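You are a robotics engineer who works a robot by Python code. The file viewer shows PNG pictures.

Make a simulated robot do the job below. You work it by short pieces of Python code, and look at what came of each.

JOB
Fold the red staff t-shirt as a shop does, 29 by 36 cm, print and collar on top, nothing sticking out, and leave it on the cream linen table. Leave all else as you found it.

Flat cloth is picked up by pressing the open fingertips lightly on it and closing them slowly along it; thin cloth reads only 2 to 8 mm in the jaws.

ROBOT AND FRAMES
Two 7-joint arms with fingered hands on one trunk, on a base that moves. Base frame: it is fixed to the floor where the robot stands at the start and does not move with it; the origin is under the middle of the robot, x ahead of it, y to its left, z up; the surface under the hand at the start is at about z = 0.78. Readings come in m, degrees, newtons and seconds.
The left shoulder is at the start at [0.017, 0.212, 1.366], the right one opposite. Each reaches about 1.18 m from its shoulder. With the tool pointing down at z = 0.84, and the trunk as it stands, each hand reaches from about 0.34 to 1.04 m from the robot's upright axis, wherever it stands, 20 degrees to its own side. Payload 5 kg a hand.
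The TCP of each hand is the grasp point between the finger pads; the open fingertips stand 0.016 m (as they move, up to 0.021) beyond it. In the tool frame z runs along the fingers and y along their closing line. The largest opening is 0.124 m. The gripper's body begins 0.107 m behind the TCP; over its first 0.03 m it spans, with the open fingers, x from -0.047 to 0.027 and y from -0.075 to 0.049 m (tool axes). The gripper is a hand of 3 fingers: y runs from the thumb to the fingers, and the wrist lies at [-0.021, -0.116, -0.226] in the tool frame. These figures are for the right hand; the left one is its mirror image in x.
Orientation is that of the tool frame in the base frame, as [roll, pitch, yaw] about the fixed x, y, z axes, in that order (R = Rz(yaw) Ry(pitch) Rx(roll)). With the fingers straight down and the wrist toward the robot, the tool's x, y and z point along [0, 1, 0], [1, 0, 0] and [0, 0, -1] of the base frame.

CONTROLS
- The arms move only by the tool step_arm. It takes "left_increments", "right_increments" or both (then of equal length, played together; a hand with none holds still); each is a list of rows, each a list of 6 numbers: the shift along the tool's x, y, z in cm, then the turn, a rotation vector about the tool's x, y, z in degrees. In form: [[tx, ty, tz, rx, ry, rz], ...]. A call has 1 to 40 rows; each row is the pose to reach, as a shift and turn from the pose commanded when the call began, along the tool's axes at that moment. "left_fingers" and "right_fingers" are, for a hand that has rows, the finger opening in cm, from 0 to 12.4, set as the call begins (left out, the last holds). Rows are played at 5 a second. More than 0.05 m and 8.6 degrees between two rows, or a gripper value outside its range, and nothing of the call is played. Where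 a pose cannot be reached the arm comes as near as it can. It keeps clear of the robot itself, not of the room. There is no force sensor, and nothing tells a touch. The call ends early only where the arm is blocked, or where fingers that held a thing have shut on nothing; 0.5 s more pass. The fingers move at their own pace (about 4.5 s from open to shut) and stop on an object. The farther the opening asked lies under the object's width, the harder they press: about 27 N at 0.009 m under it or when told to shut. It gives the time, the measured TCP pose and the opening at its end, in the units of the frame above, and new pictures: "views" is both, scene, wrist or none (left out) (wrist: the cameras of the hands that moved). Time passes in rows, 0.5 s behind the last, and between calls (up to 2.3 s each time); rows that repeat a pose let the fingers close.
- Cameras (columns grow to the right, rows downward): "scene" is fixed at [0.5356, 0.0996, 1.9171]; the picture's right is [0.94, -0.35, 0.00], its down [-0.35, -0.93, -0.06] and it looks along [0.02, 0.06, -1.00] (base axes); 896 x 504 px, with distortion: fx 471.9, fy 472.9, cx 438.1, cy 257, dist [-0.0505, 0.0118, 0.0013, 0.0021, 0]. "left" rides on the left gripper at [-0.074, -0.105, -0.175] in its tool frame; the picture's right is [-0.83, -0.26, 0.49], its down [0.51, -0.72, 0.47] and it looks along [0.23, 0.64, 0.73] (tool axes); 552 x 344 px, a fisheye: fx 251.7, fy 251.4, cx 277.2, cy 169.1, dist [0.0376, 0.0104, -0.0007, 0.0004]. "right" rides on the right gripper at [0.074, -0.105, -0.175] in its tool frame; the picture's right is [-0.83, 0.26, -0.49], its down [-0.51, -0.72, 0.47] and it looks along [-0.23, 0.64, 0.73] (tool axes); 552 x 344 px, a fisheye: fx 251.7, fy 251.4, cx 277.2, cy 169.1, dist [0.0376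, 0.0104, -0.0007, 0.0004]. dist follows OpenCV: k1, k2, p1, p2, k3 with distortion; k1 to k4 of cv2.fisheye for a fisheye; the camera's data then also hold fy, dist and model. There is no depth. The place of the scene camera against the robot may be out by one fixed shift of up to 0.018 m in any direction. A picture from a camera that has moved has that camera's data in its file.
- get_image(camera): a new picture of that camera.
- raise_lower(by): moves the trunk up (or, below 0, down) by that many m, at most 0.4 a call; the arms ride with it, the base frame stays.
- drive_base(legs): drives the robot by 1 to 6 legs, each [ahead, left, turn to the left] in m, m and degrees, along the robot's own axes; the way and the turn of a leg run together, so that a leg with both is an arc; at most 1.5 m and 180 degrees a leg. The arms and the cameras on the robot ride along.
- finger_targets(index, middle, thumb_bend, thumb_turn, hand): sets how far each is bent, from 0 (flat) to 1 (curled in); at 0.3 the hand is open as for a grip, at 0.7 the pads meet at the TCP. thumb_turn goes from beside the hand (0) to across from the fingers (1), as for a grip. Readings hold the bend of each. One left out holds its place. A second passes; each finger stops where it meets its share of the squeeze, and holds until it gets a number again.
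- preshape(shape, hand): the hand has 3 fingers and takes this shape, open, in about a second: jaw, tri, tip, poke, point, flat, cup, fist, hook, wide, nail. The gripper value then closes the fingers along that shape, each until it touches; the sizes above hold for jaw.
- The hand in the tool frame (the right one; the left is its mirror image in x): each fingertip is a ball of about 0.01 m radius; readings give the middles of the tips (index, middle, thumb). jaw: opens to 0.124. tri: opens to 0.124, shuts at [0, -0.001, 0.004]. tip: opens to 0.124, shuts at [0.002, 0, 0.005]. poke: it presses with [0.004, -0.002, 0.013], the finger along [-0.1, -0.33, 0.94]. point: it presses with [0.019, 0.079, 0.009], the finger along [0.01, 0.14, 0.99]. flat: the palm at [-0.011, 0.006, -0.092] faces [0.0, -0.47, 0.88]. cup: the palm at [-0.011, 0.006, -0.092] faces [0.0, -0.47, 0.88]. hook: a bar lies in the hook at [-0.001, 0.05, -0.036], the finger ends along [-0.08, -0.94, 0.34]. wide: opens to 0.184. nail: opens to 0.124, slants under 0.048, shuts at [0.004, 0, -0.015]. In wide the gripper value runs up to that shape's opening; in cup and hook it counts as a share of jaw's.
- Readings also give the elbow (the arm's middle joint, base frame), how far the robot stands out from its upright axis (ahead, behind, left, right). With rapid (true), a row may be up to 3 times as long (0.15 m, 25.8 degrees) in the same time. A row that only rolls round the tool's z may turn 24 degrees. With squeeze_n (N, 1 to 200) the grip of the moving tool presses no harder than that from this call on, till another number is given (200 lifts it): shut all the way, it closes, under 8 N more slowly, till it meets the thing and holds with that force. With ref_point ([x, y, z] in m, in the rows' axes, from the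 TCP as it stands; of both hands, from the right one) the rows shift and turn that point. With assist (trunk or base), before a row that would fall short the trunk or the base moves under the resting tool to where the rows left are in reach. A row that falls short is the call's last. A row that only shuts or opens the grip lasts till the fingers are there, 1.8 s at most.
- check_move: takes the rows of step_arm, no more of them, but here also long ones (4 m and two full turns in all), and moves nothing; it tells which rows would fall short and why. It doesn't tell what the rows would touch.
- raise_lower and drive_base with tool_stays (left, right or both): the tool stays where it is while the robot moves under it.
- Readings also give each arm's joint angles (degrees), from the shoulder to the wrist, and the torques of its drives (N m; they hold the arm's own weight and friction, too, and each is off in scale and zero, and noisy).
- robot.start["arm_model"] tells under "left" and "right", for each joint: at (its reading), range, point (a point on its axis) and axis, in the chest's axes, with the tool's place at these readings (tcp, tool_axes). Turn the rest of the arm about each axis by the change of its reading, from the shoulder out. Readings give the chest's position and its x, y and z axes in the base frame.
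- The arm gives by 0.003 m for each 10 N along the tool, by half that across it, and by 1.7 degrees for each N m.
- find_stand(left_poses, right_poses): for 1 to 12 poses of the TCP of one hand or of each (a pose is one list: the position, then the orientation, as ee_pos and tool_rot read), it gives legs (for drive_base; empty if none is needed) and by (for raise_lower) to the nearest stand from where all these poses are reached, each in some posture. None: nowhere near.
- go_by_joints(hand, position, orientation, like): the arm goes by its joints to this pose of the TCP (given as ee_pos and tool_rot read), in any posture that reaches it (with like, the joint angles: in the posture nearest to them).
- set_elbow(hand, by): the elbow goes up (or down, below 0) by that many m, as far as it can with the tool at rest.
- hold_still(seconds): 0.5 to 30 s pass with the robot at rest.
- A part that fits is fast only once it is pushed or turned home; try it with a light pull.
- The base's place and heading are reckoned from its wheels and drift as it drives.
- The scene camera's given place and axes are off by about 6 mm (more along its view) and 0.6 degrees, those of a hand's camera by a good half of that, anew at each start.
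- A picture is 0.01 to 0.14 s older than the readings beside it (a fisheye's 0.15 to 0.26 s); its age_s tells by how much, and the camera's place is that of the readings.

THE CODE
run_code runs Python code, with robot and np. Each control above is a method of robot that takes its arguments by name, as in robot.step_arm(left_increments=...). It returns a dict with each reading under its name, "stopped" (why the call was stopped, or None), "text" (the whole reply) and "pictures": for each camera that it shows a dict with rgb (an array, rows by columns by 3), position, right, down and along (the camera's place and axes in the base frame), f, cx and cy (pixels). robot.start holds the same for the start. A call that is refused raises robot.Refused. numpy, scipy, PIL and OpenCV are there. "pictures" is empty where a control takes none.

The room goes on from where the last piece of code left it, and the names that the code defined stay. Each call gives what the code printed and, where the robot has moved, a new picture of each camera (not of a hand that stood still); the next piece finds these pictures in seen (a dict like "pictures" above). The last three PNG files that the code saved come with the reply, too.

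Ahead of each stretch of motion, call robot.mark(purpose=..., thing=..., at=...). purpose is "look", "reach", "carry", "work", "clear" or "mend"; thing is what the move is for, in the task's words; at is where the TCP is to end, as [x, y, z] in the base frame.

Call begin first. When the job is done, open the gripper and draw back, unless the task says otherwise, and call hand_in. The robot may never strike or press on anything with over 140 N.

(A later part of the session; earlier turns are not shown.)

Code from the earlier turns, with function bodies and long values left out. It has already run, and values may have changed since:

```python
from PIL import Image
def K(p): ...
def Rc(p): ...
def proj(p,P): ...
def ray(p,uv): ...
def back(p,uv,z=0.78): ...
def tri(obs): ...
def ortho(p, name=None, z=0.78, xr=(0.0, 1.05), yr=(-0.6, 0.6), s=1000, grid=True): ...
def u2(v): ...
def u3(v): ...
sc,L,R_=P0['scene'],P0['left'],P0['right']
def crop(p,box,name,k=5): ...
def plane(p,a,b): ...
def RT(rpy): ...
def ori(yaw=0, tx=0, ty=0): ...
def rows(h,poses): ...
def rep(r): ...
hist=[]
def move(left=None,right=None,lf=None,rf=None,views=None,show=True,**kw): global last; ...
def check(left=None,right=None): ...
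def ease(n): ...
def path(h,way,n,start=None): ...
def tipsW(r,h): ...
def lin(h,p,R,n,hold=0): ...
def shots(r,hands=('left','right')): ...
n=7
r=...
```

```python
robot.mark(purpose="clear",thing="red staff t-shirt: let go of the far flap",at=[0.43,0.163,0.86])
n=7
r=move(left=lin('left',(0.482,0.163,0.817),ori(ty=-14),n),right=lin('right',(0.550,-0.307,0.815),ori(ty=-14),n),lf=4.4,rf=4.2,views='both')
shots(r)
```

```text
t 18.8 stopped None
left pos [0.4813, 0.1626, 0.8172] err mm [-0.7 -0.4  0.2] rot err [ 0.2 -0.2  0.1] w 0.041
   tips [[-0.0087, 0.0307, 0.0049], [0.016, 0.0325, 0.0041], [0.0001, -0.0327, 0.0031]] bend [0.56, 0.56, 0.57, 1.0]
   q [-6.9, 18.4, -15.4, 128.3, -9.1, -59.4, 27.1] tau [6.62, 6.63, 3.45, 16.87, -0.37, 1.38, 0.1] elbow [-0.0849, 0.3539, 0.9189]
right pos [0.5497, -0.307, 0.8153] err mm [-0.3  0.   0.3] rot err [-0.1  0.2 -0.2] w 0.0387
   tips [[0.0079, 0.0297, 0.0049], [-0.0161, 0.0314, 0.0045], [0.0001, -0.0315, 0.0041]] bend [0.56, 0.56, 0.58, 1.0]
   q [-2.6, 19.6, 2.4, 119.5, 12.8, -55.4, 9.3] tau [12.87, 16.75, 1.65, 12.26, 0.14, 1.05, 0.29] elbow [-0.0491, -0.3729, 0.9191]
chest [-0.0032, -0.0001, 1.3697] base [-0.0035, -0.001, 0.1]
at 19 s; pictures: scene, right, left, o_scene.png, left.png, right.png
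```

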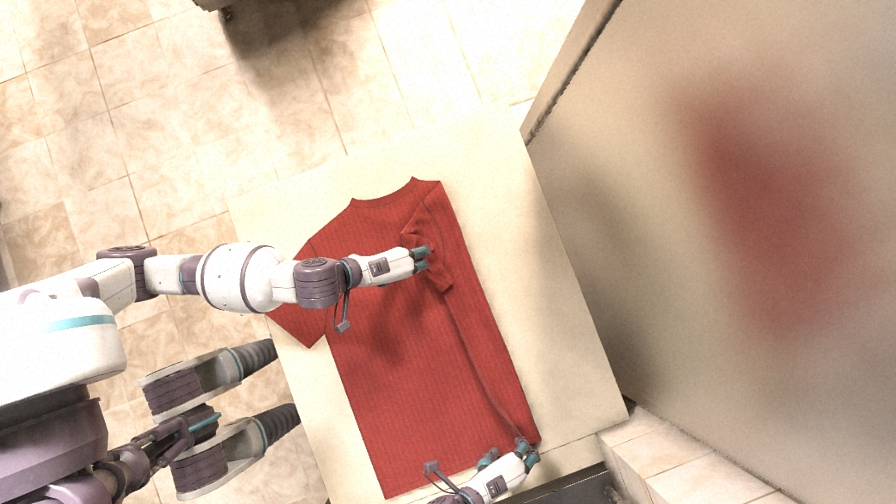

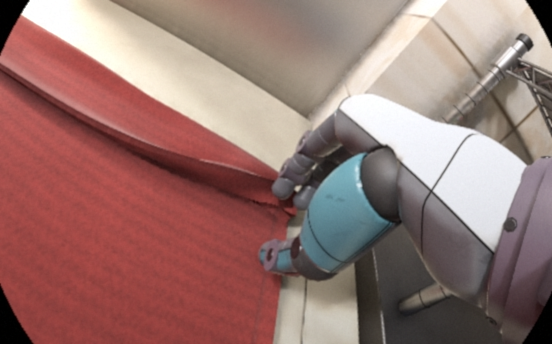

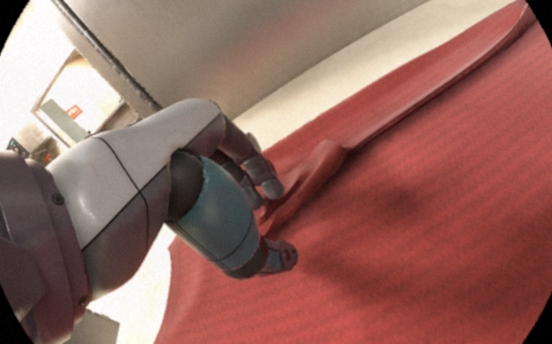

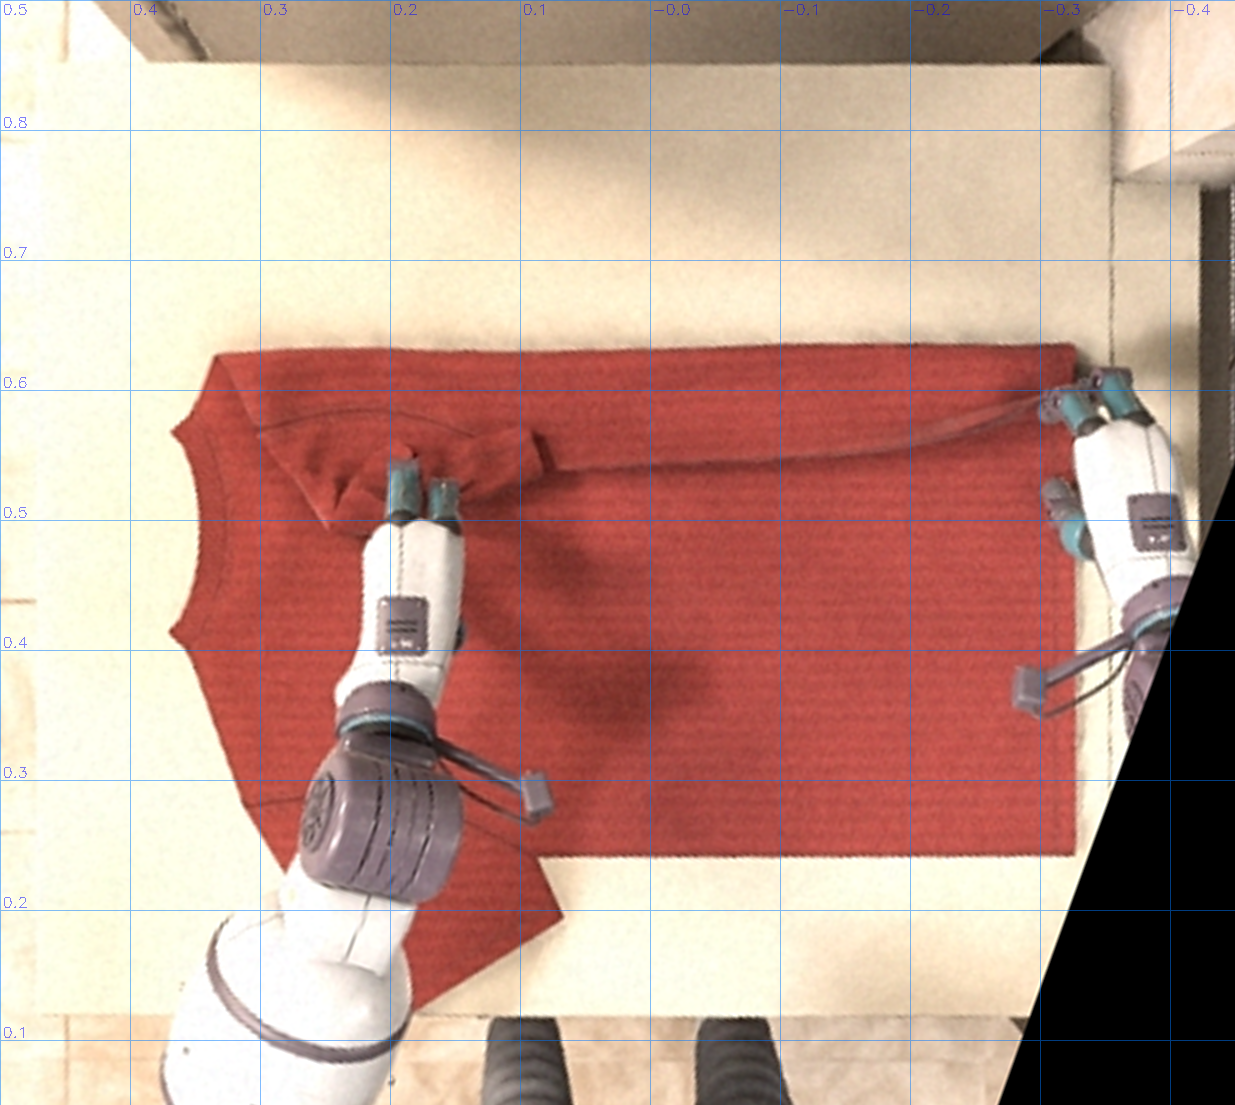

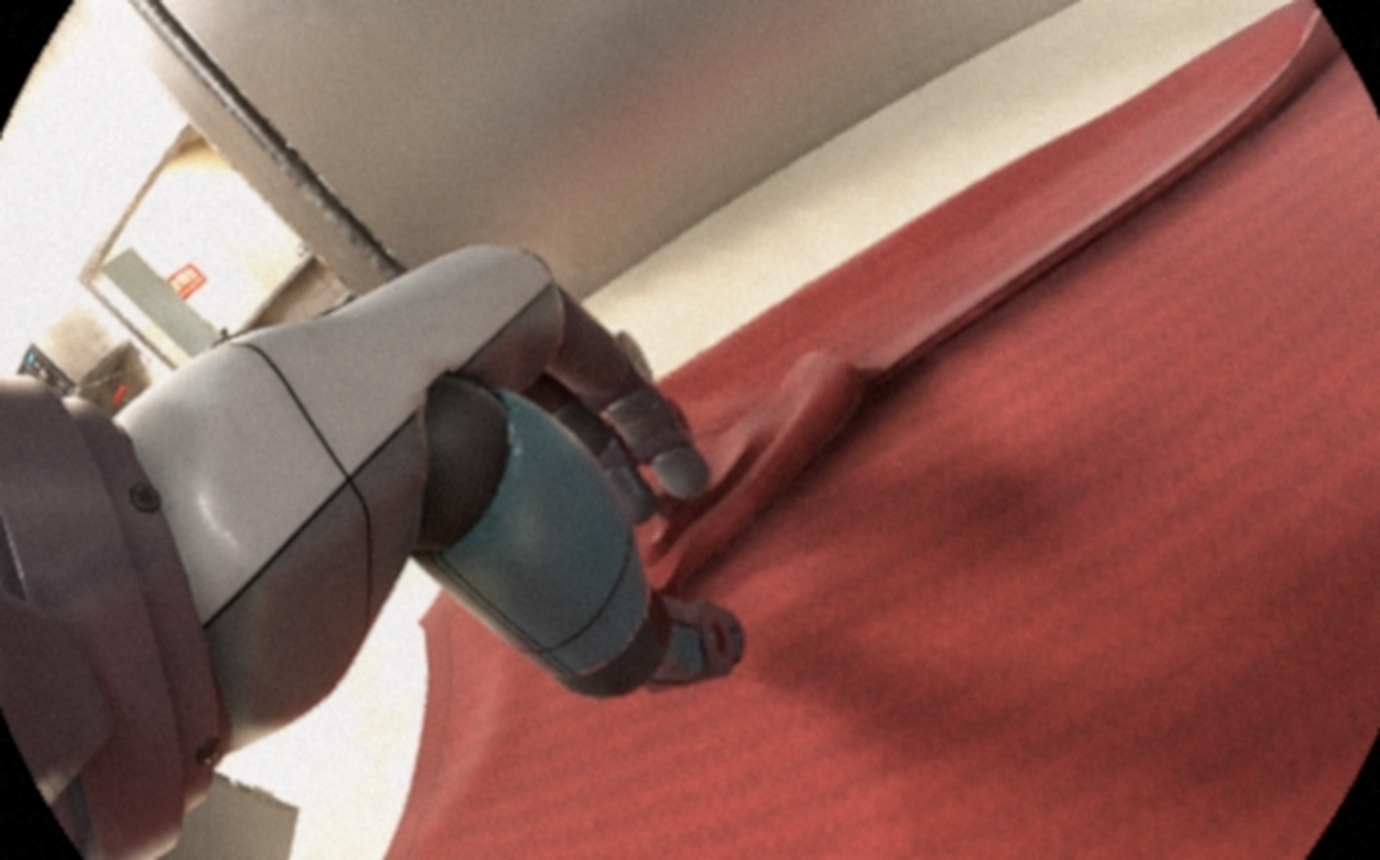

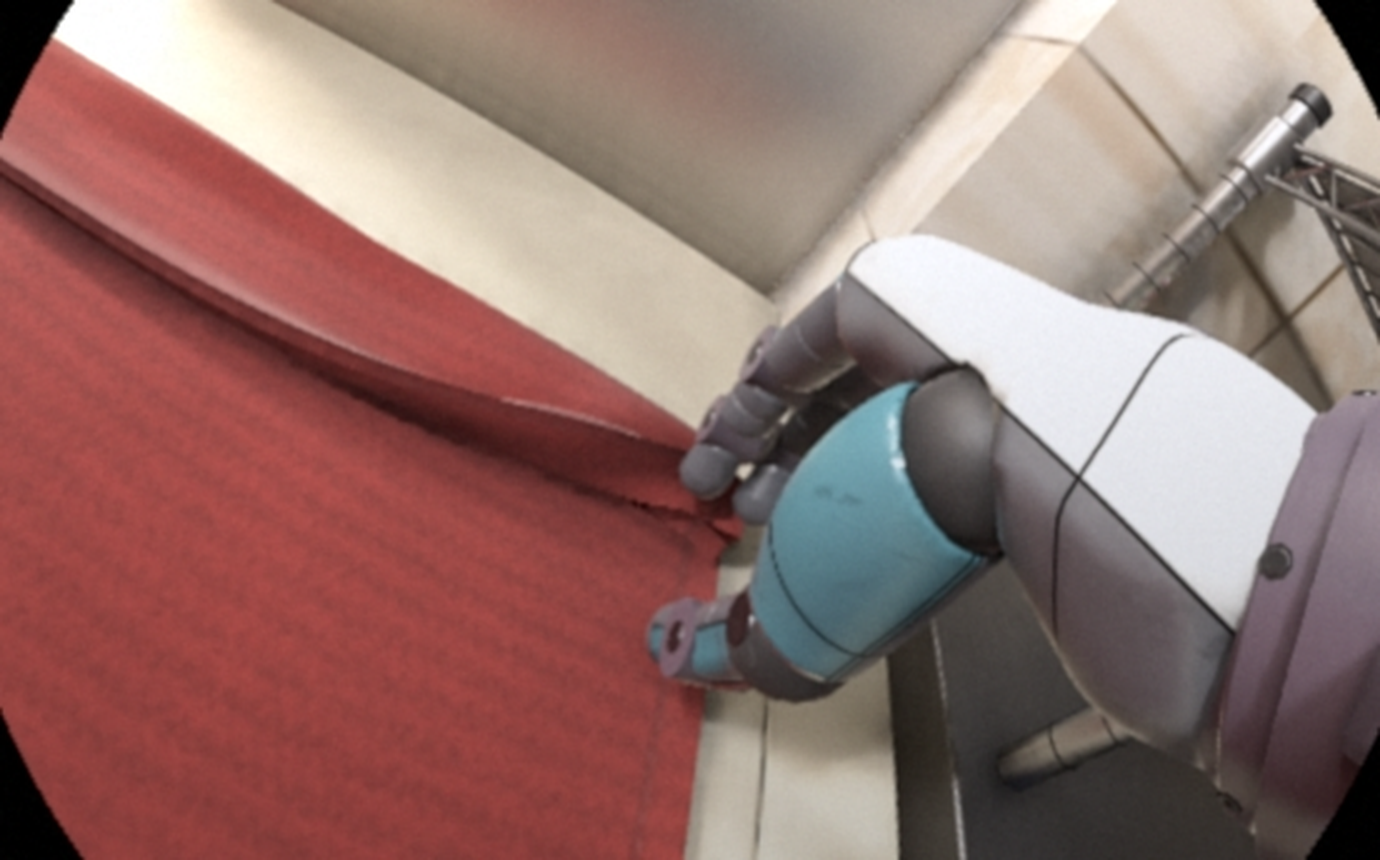

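```python
n=11
Lp=path('left',[((0.468,0.163,0.815),ori(ty=-4)),((0.43,0.163,0.813),ori(ty=0)),((0.405,0.163,0.816),ori()),((0.385,0.165,0.86),ori())],n)
Rp=path('right',[((0.538,-0.305,0.813),ori(ty=-4)),((0.51,-0.305,0.812),ori(ty=0)),((0.49,-0.305,0.815),ori()),((0.47,-0.303,0.86),ori())],n)
c=check(left=Lp,right=Rp)
if 'every row is in reach' in c['text']:
    r=move(left=Lp,right=Rp,views='both'); shots(r)
```

```text
every row is in reach
left fingertips at the last pose, as now bent (base frame): [[0.416, 0.157, 0.855], [0.417, 0.181, 0.855], [0.352, 0.165, 0.856]]
right fingertips at the last pose, as now bent (base frame): [[0.5, -0.295, 0.855], [0.501, -0.319, 0.855], [0.439, -0.303, 0.856]]
t 21.5 stopped None
left pos [0.385, 0.1655, 0.8599] err mm [ 0.   0.5 -0.1] rot err [ 0.2  0.  -0. ] w 0.041
   tips [[-0.0087, 0.0307, 0.0049], [0.016, 0.0325, 0.0041], [0.0001, -0.0327, 0.0031]] bend [0.56, 0.56, 0.57, 1.0]
   q [-9.3, 20.7, -14.8, 140.8, -1.6, -81.8, 25.3] tau [2.89, 6.32, 2.83, 15.57, -0.33, 1.15, 0.01] elbow [-0.1021, 0.3721, 0.9298]
right pos [0.4702, -0.303, 0.8605] err mm [0.2 0.  0.5] rot err [ 0.  -0.1  0.2] w 0.0387
   tips [[0.0079, 0.0297, 0.0049], [-0.0161, 0.0314, 0.0045], [0.0001, -0.0315, 0.0041]] bend [0.56, 0.56, 0.58, 1.0]
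   q [-3.6, 23.6, 3.9, 130.4, 18.1, -78.1, 12.3] tau [13.43, 18.55, 2.75, 11.29, 0.08, 0.63, 0.25] elbow [-0.0541, -0.4048, 0.9328]
chest [-0.0026, -0.0001, 1.3695] base [-0.0035, -0.001, 0.1]
at 21 s; pictures: scene, right, left, o_scene.png, left.png, right.png
```

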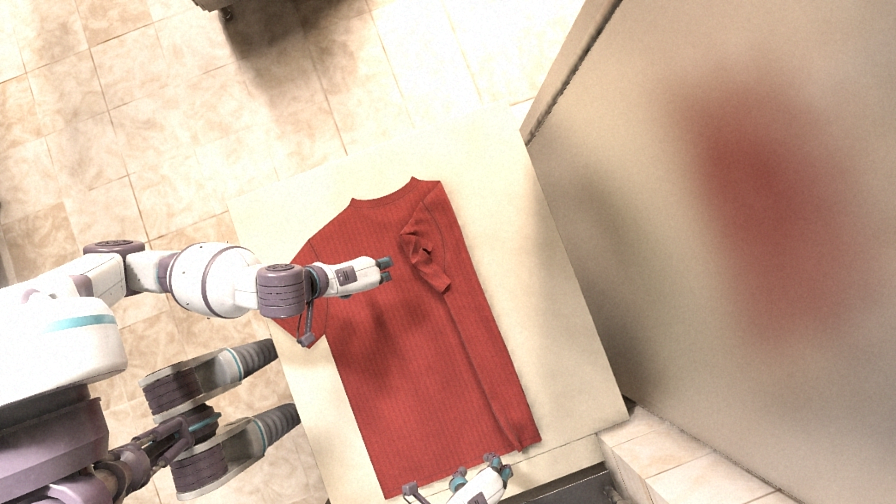

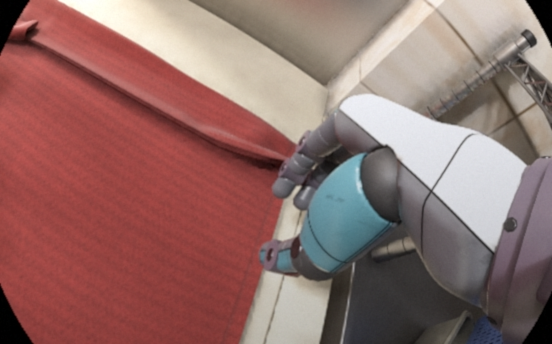

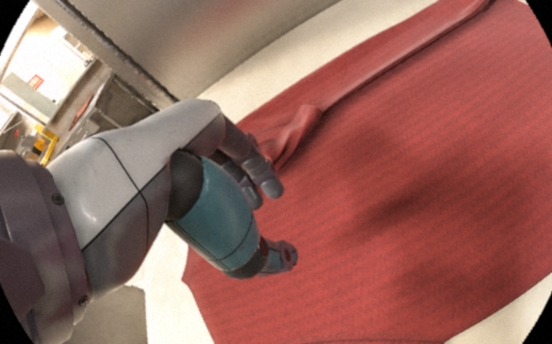

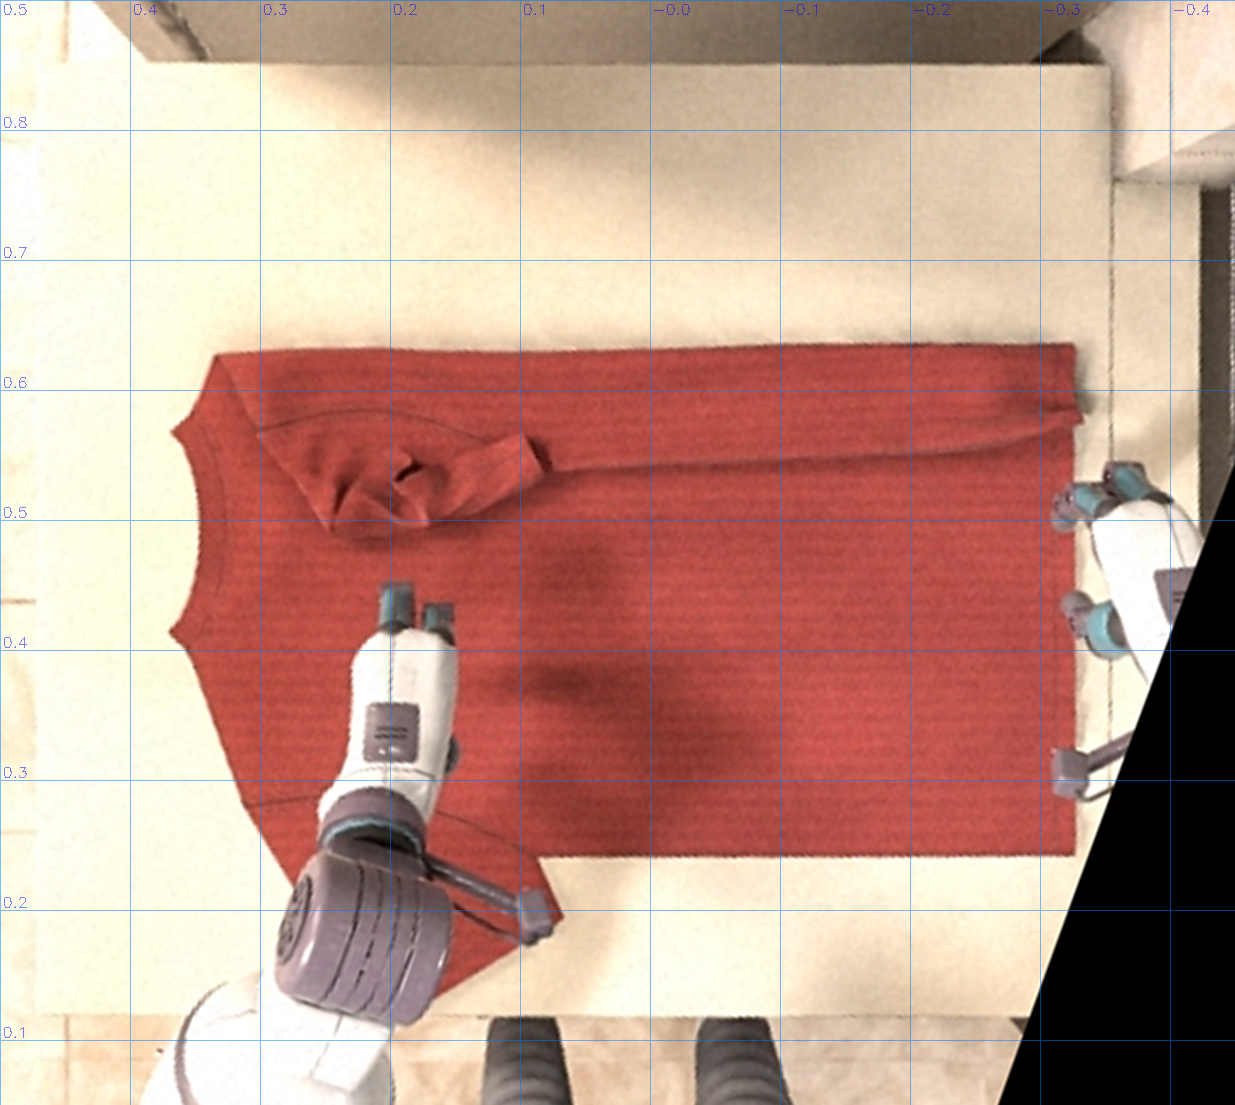

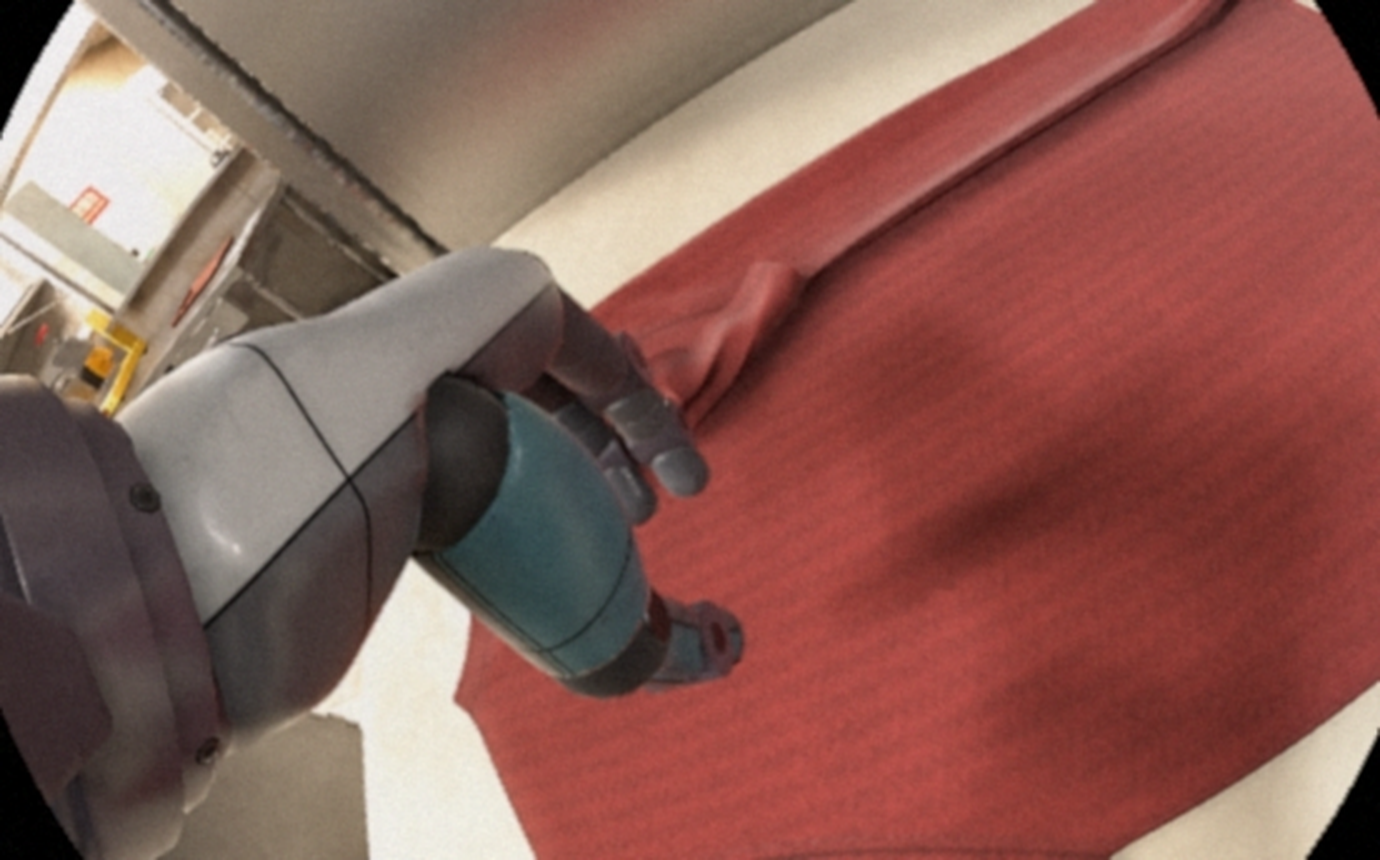

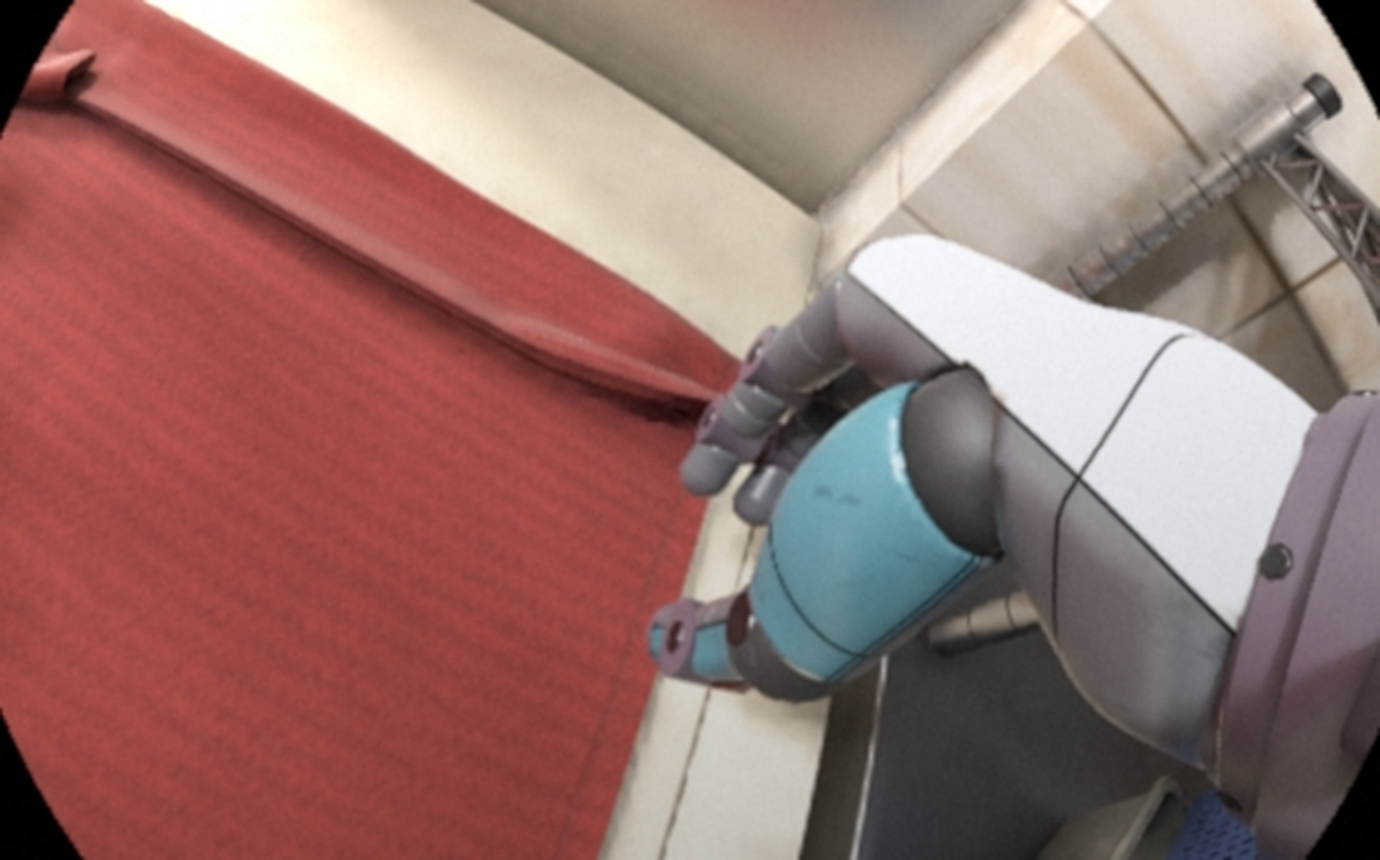

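```python
def u25(v): return (np.array(v,float)+.5)/2.5-.5
RP=[h['pictures']['right'] for h in hist if 'right' in h['pictures']]
print(len(RP))
print('post top',tri([(RP[-1],u25((1325,97))),(RP[-2],u25((1310,105))),(RP[-3],u25((1190,145))),(RP[-4],u25((1240,163))),(R_,u3((1620,420)))]))
print('shelf corner',tri([(RP[-1],u25((1290,152))),(RP[-2],u25((1283,160))),(RP[-3],u25((1180,195))),(RP[-4],u25((1230,215)))]))
print('post foot',tri([(RP[-1],u25((935,640))),(RP[-2],u25((1008,772))),(RP[-3],u25((1052,810)))]))
def avg(cam,n=6):
    ps=[robot.get_image(camera=cam)['pictures'][cam] for i in range(n)]
    q=dict(ps[0]); q['rgb']=np.mean([p['rgb'] for p in ps],0).astype(np.uint8); return q
A=avg('scene')
o=ortho(A,None,z=0.795,xr=(0.42,0.68),yr=(0.02,0.38),s=3500)
g=o[...,0].astype(float); g=np.clip((g-110)*2.6,0,255).astype(np.uint8); Image.fromarray(g).save('c1.png')
crop(seen['left'],(230,80,350,200),'c2.png',8)
```

```text
7
post top (array([ 0.7302563 , -0.47928002,  1.13545994]), [np.float64(0.0018794406200928566), np.float64(0.0033036038387245555), np.float64(0.0018987487434316342), np.float64(0.0021624401171759173), np.float64(0.0021530196078969298)])
shelf corner (array([ 0.71288452, -0.48040508,  1.09604702]), [np.float64(0.0019100230498331307), np.float64(0.005753832666544227), np.float64(0.0006407757328774372), np.float64(0.0033997166830163164)])
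post foot (array([ 0.51815353, -0.47758144,  0.80940823]), [np.float64(0.0028072228622523713), np.float64(0.0017671786282453265), np.float64(0.002265237573339176)])
at 21 s; pictures: c1.png, c2.png
```

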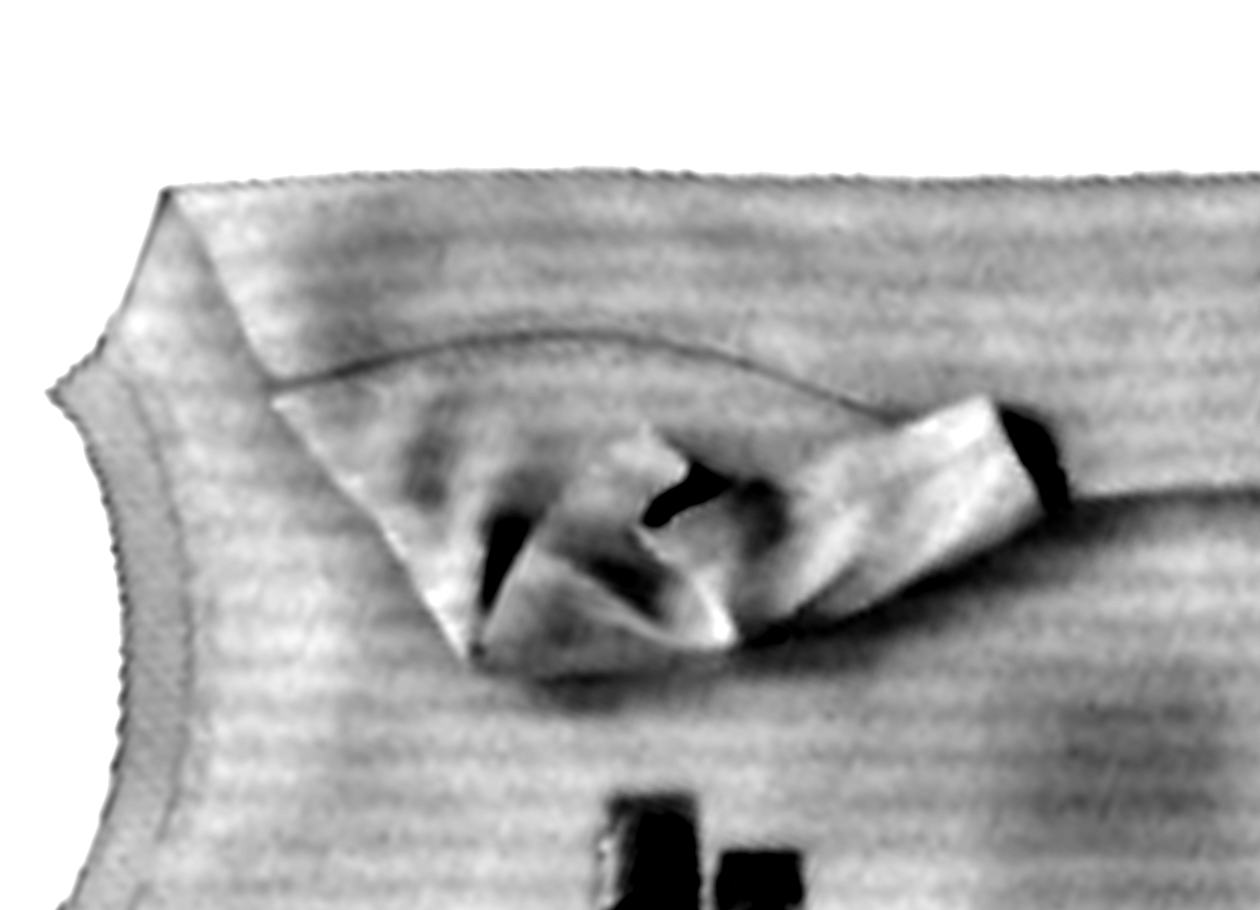

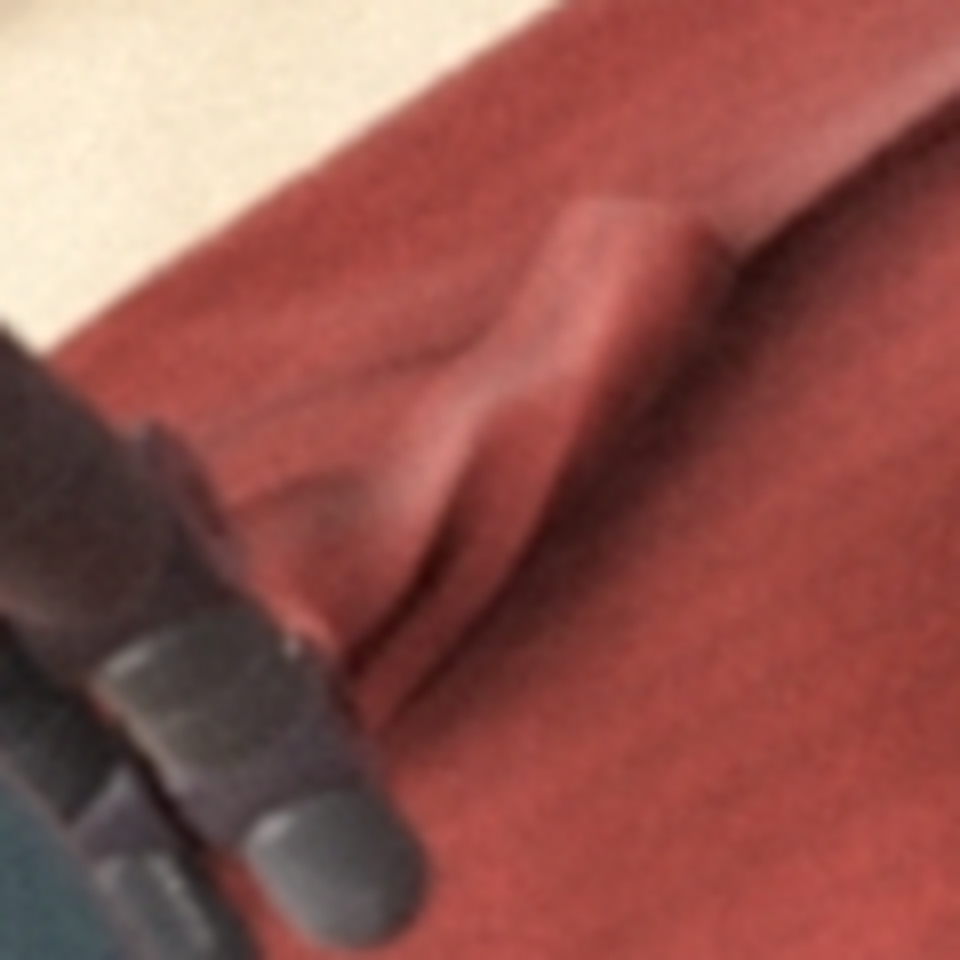

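```python
Pprev=seen['left']
robot.mark(purpose="mend",thing="red staff t-shirt: pull the doubled-back far sleeve flat",at=[0.53,0.2,0.81])
r=move(left=path('left',[((0.48,0.19,0.86),ori()),((0.528,0.2,0.843),ori())],7),lf=2.8,views='both')
shots(r,('left',))
crop(r['pictures']['left'],(200,130,440,320),'c2.png',6)
print(((proj(r['pictures']['left'],tipsW(r,'left'))-[200,130]+.5)*6).round())
for z in (0.79,0.80,0.81,0.82):
    print(z,((proj(r['pictures']['left'],[[0.556,0.195,z],[0.545,0.183,z],[0.567,0.098,z],[0.497,0.17,z]])-[200,130]+.5)*6).round().tolist())
```

```text
t 23.3 stopped None
left pos [0.5285, 0.2004, 0.8427] err mm [ 0.5  0.4 -0.3] rot err [ 0.2  0.1 -0.1] w 0.0288
   tips [[-0.008, 0.0238, 0.0053], [0.0161, 0.0242, 0.0052], [-0.0004, -0.025, 0.0031]] bend [0.61, 0.61, 0.61, 1.0]
   q [7.1, 20.8, -12.2, 124.1, 7.5, -80.4, 21.4] tau [14.16, 9.76, 5.25, 14.66, -0.3, 1.25, 0.09] elbow [0.027, 0.375, 0.9151]
right pos [0.4703, -0.303, 0.8603] err mm [0.3 0.  0.3] rot err [ 0.  -0.1  0.2] w 0.0387
   tips [[0.0079, 0.0297, 0.0049], [-0.0161, 0.0314, 0.0045], [0.0001, -0.0315, 0.0041]] bend [0.56, 0.56, 0.58, 1.0]
   q [-3.6, 23.6, 3.9, 130.3, 18.2, -78.1, 12.3] tau [13.37, 17.67, 2.6, 11.38, 0.17, 0.69, 0.22] elbow [-0.0541, -0.4048, 0.9328]
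chest [-0.0027, -0.0, 1.3696] base [-0.0035, -0.001, 0.1]
[[467. 401.]
 [339. 471.]
 [506. 702.]]
0.79 [[580.0, 493.0], [658.0, 512.0], [1027.0, 171.0], [829.0, 722.0]]
0.8 [[555.0, 474.0], [634.0, 493.0], [1015.0, 141.0], [810.0, 709.0]]
0.81 [[528.0, 453.0], [609.0, 472.0], [1002.0, 110.0], [789.0, 695.0]]
0.82 [[500.0, 431.0], [583.0, 451.0], [989.0, 76.0], [766.0, 680.0]]
at 23 s; pictures: scene, left, o_scene.png, left.png, c2.png
```

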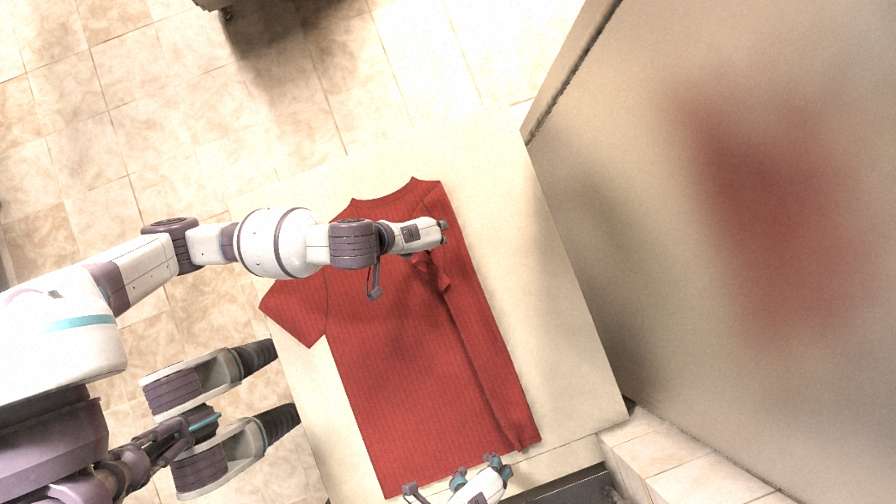

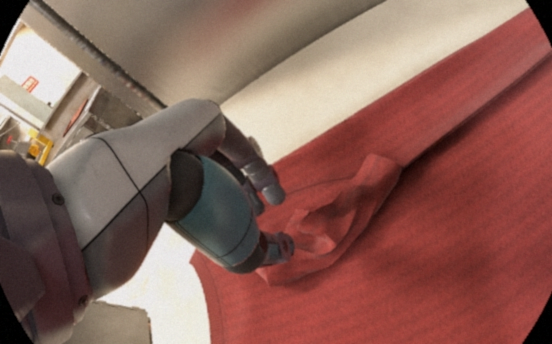

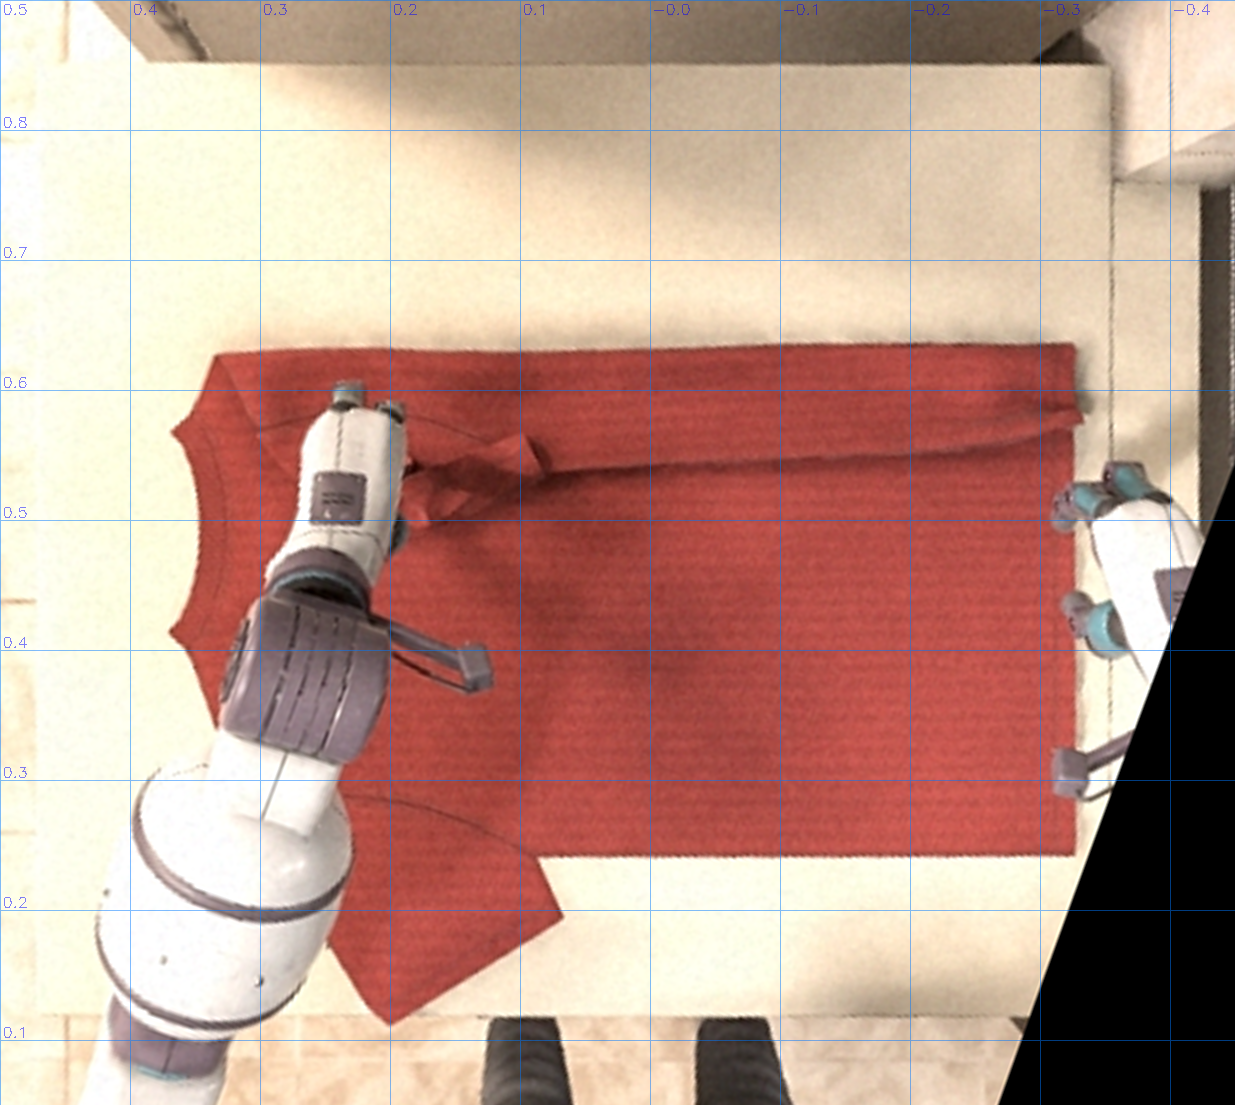

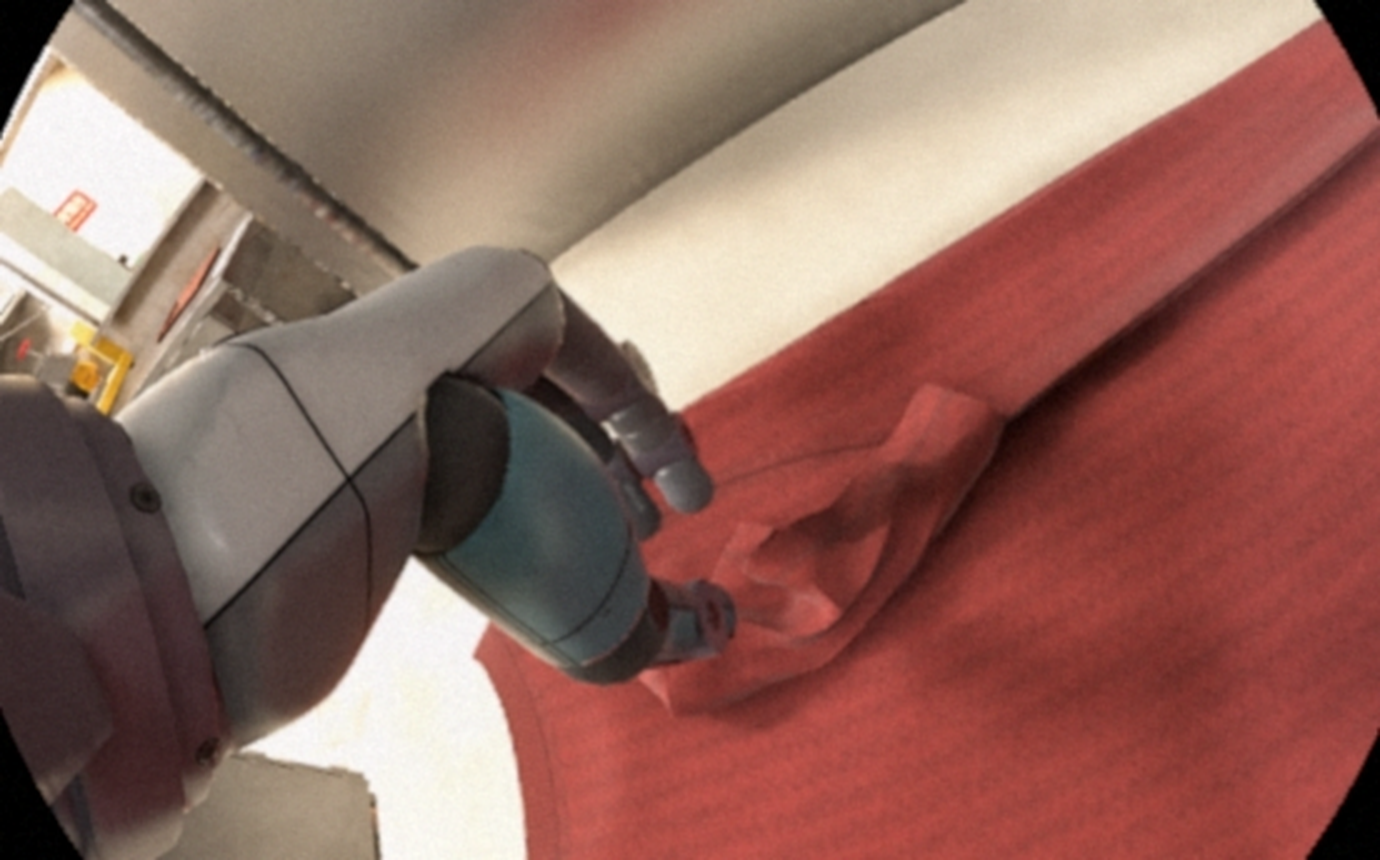

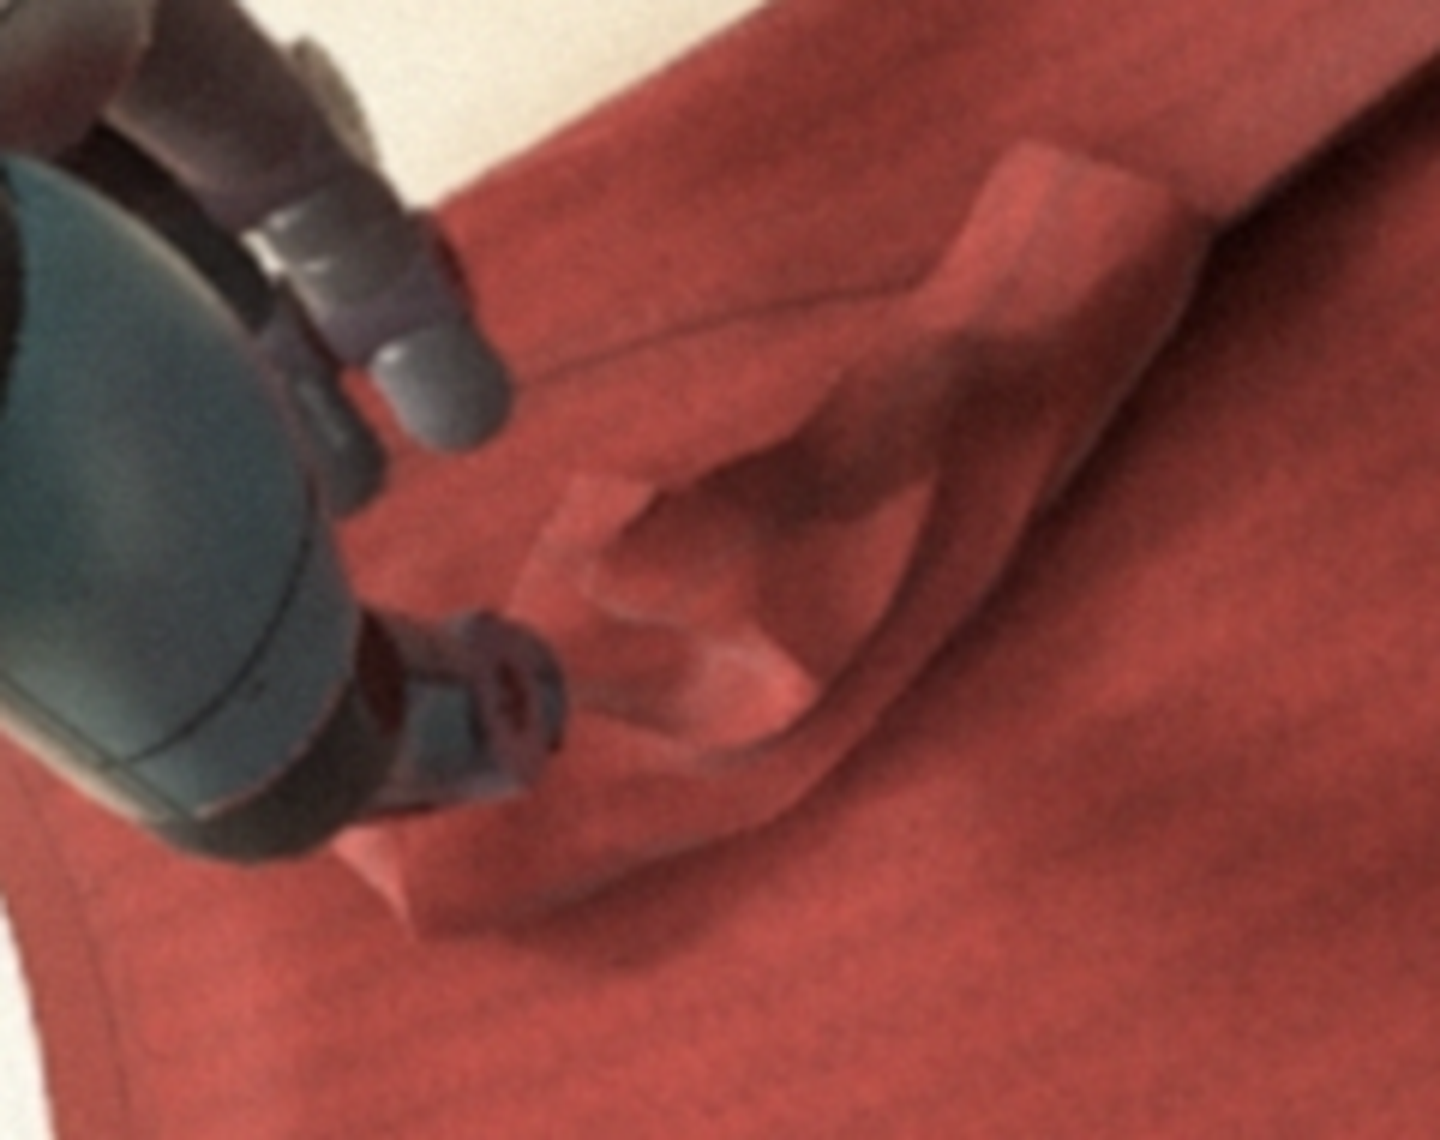

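```python
r=move(left=path('left',[((0.530,0.199,0.8065),ori(ty=-2))],5),views='wrist')
crop(r['pictures']['left'],(200,130,440,320),'c1.png',5)
r=move(left=lin('left',(0.522,0.199,0.8065),ori(ty=-2),5,2),lf=0,views='both')
crop(r['pictures']['left'],(200,130,440,320),'c2.png',5)
```

```text
t 24.7 stopped None
left pos [0.5303, 0.1995, 0.8068] err mm [0.3 0.5 0.3] rot err [-0.1 -0.1 -0.1] w 0.0288
   tips [[-0.008, 0.0238, 0.0053], [0.0161, 0.0242, 0.0052], [-0.0004, -0.025, 0.0031]] bend [0.61, 0.61, 0.61, 1.0]
   q [4.4, 20.4, -12.6, 121.1, 5.3, -72.9, 21.7] tau [13.62, 8.71, 4.79, 14.86, -0.2, 1.33, 0.02] elbow [0.005, 0.3711, 0.914]
right pos [0.47, -0.3031, 0.8607] err mm [ 0.  -0.1  0.7] rot err [ 0.  -0.1  0.2] w 0.0387
   tips [[0.0079, 0.0297, 0.0049], [-0.0161, 0.0314, 0.0045], [0.0001, -0.0315, 0.0041]] bend [0.56, 0.56, 0.58, 1.0]
   q [-3.6, 23.6, 3.9, 130.3, 18.2, -78.1, 12.3] tau [12.85, 18.12, 2.36, 11.06, 0.01, 0.69, 0.23] elbow [-0.0541, -0.4048, 0.9328]
chest [-0.0033, -0.0001, 1.3696] base [-0.0035, -0.001, 0.1]
t 26.6 stopped None
left pos [0.5216, 0.199, 0.807] err mm [-0.4  0.   0.5] rot err [-0.1 -0.1 -0.1] w 0.0
   tips [[-0.0086, 0.006, 0.0052], [0.0156, 0.0024, 0.0049], [0.0009, -0.0072, 0.0043]] bend [0.68, 0.71, 0.7, 1.0]
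   q [3.4, 20.5, -12.5, 122.0, 5.0, -72.9, 21.9] tau [13.14, 8.88, 4.28, 15.03, -0.24, 1.14, 0.09] elbow [-0.003, 0.372, 0.9139]
right pos [0.47, -0.3031, 0.8605] err mm [ 0.  -0.1  0.5] rot err [ 0.  -0.1  0.2] w 0.0387
   tips [[0.0079, 0.0297, 0.0049], [-0.0161, 0.0314, 0.0045], [0.0001, -0.0315, 0.0041]] bend [0.56, 0.56, 0.58, 1.0]
   q [-3.6, 23.6, 3.9, 130.3, 18.2, -78.1, 12.3] tau [13.4, 17.81, 2.44, 11.15, 0.07, 0.72, 0.23] elbow [-0.0541, -0.4048, 0.9328]
chest [-0.0031, -0.0001, 1.3696] base [-0.0035, -0.001, 0.1]
at 27 s; pictures: scene, left, c1.png, c2.png
```

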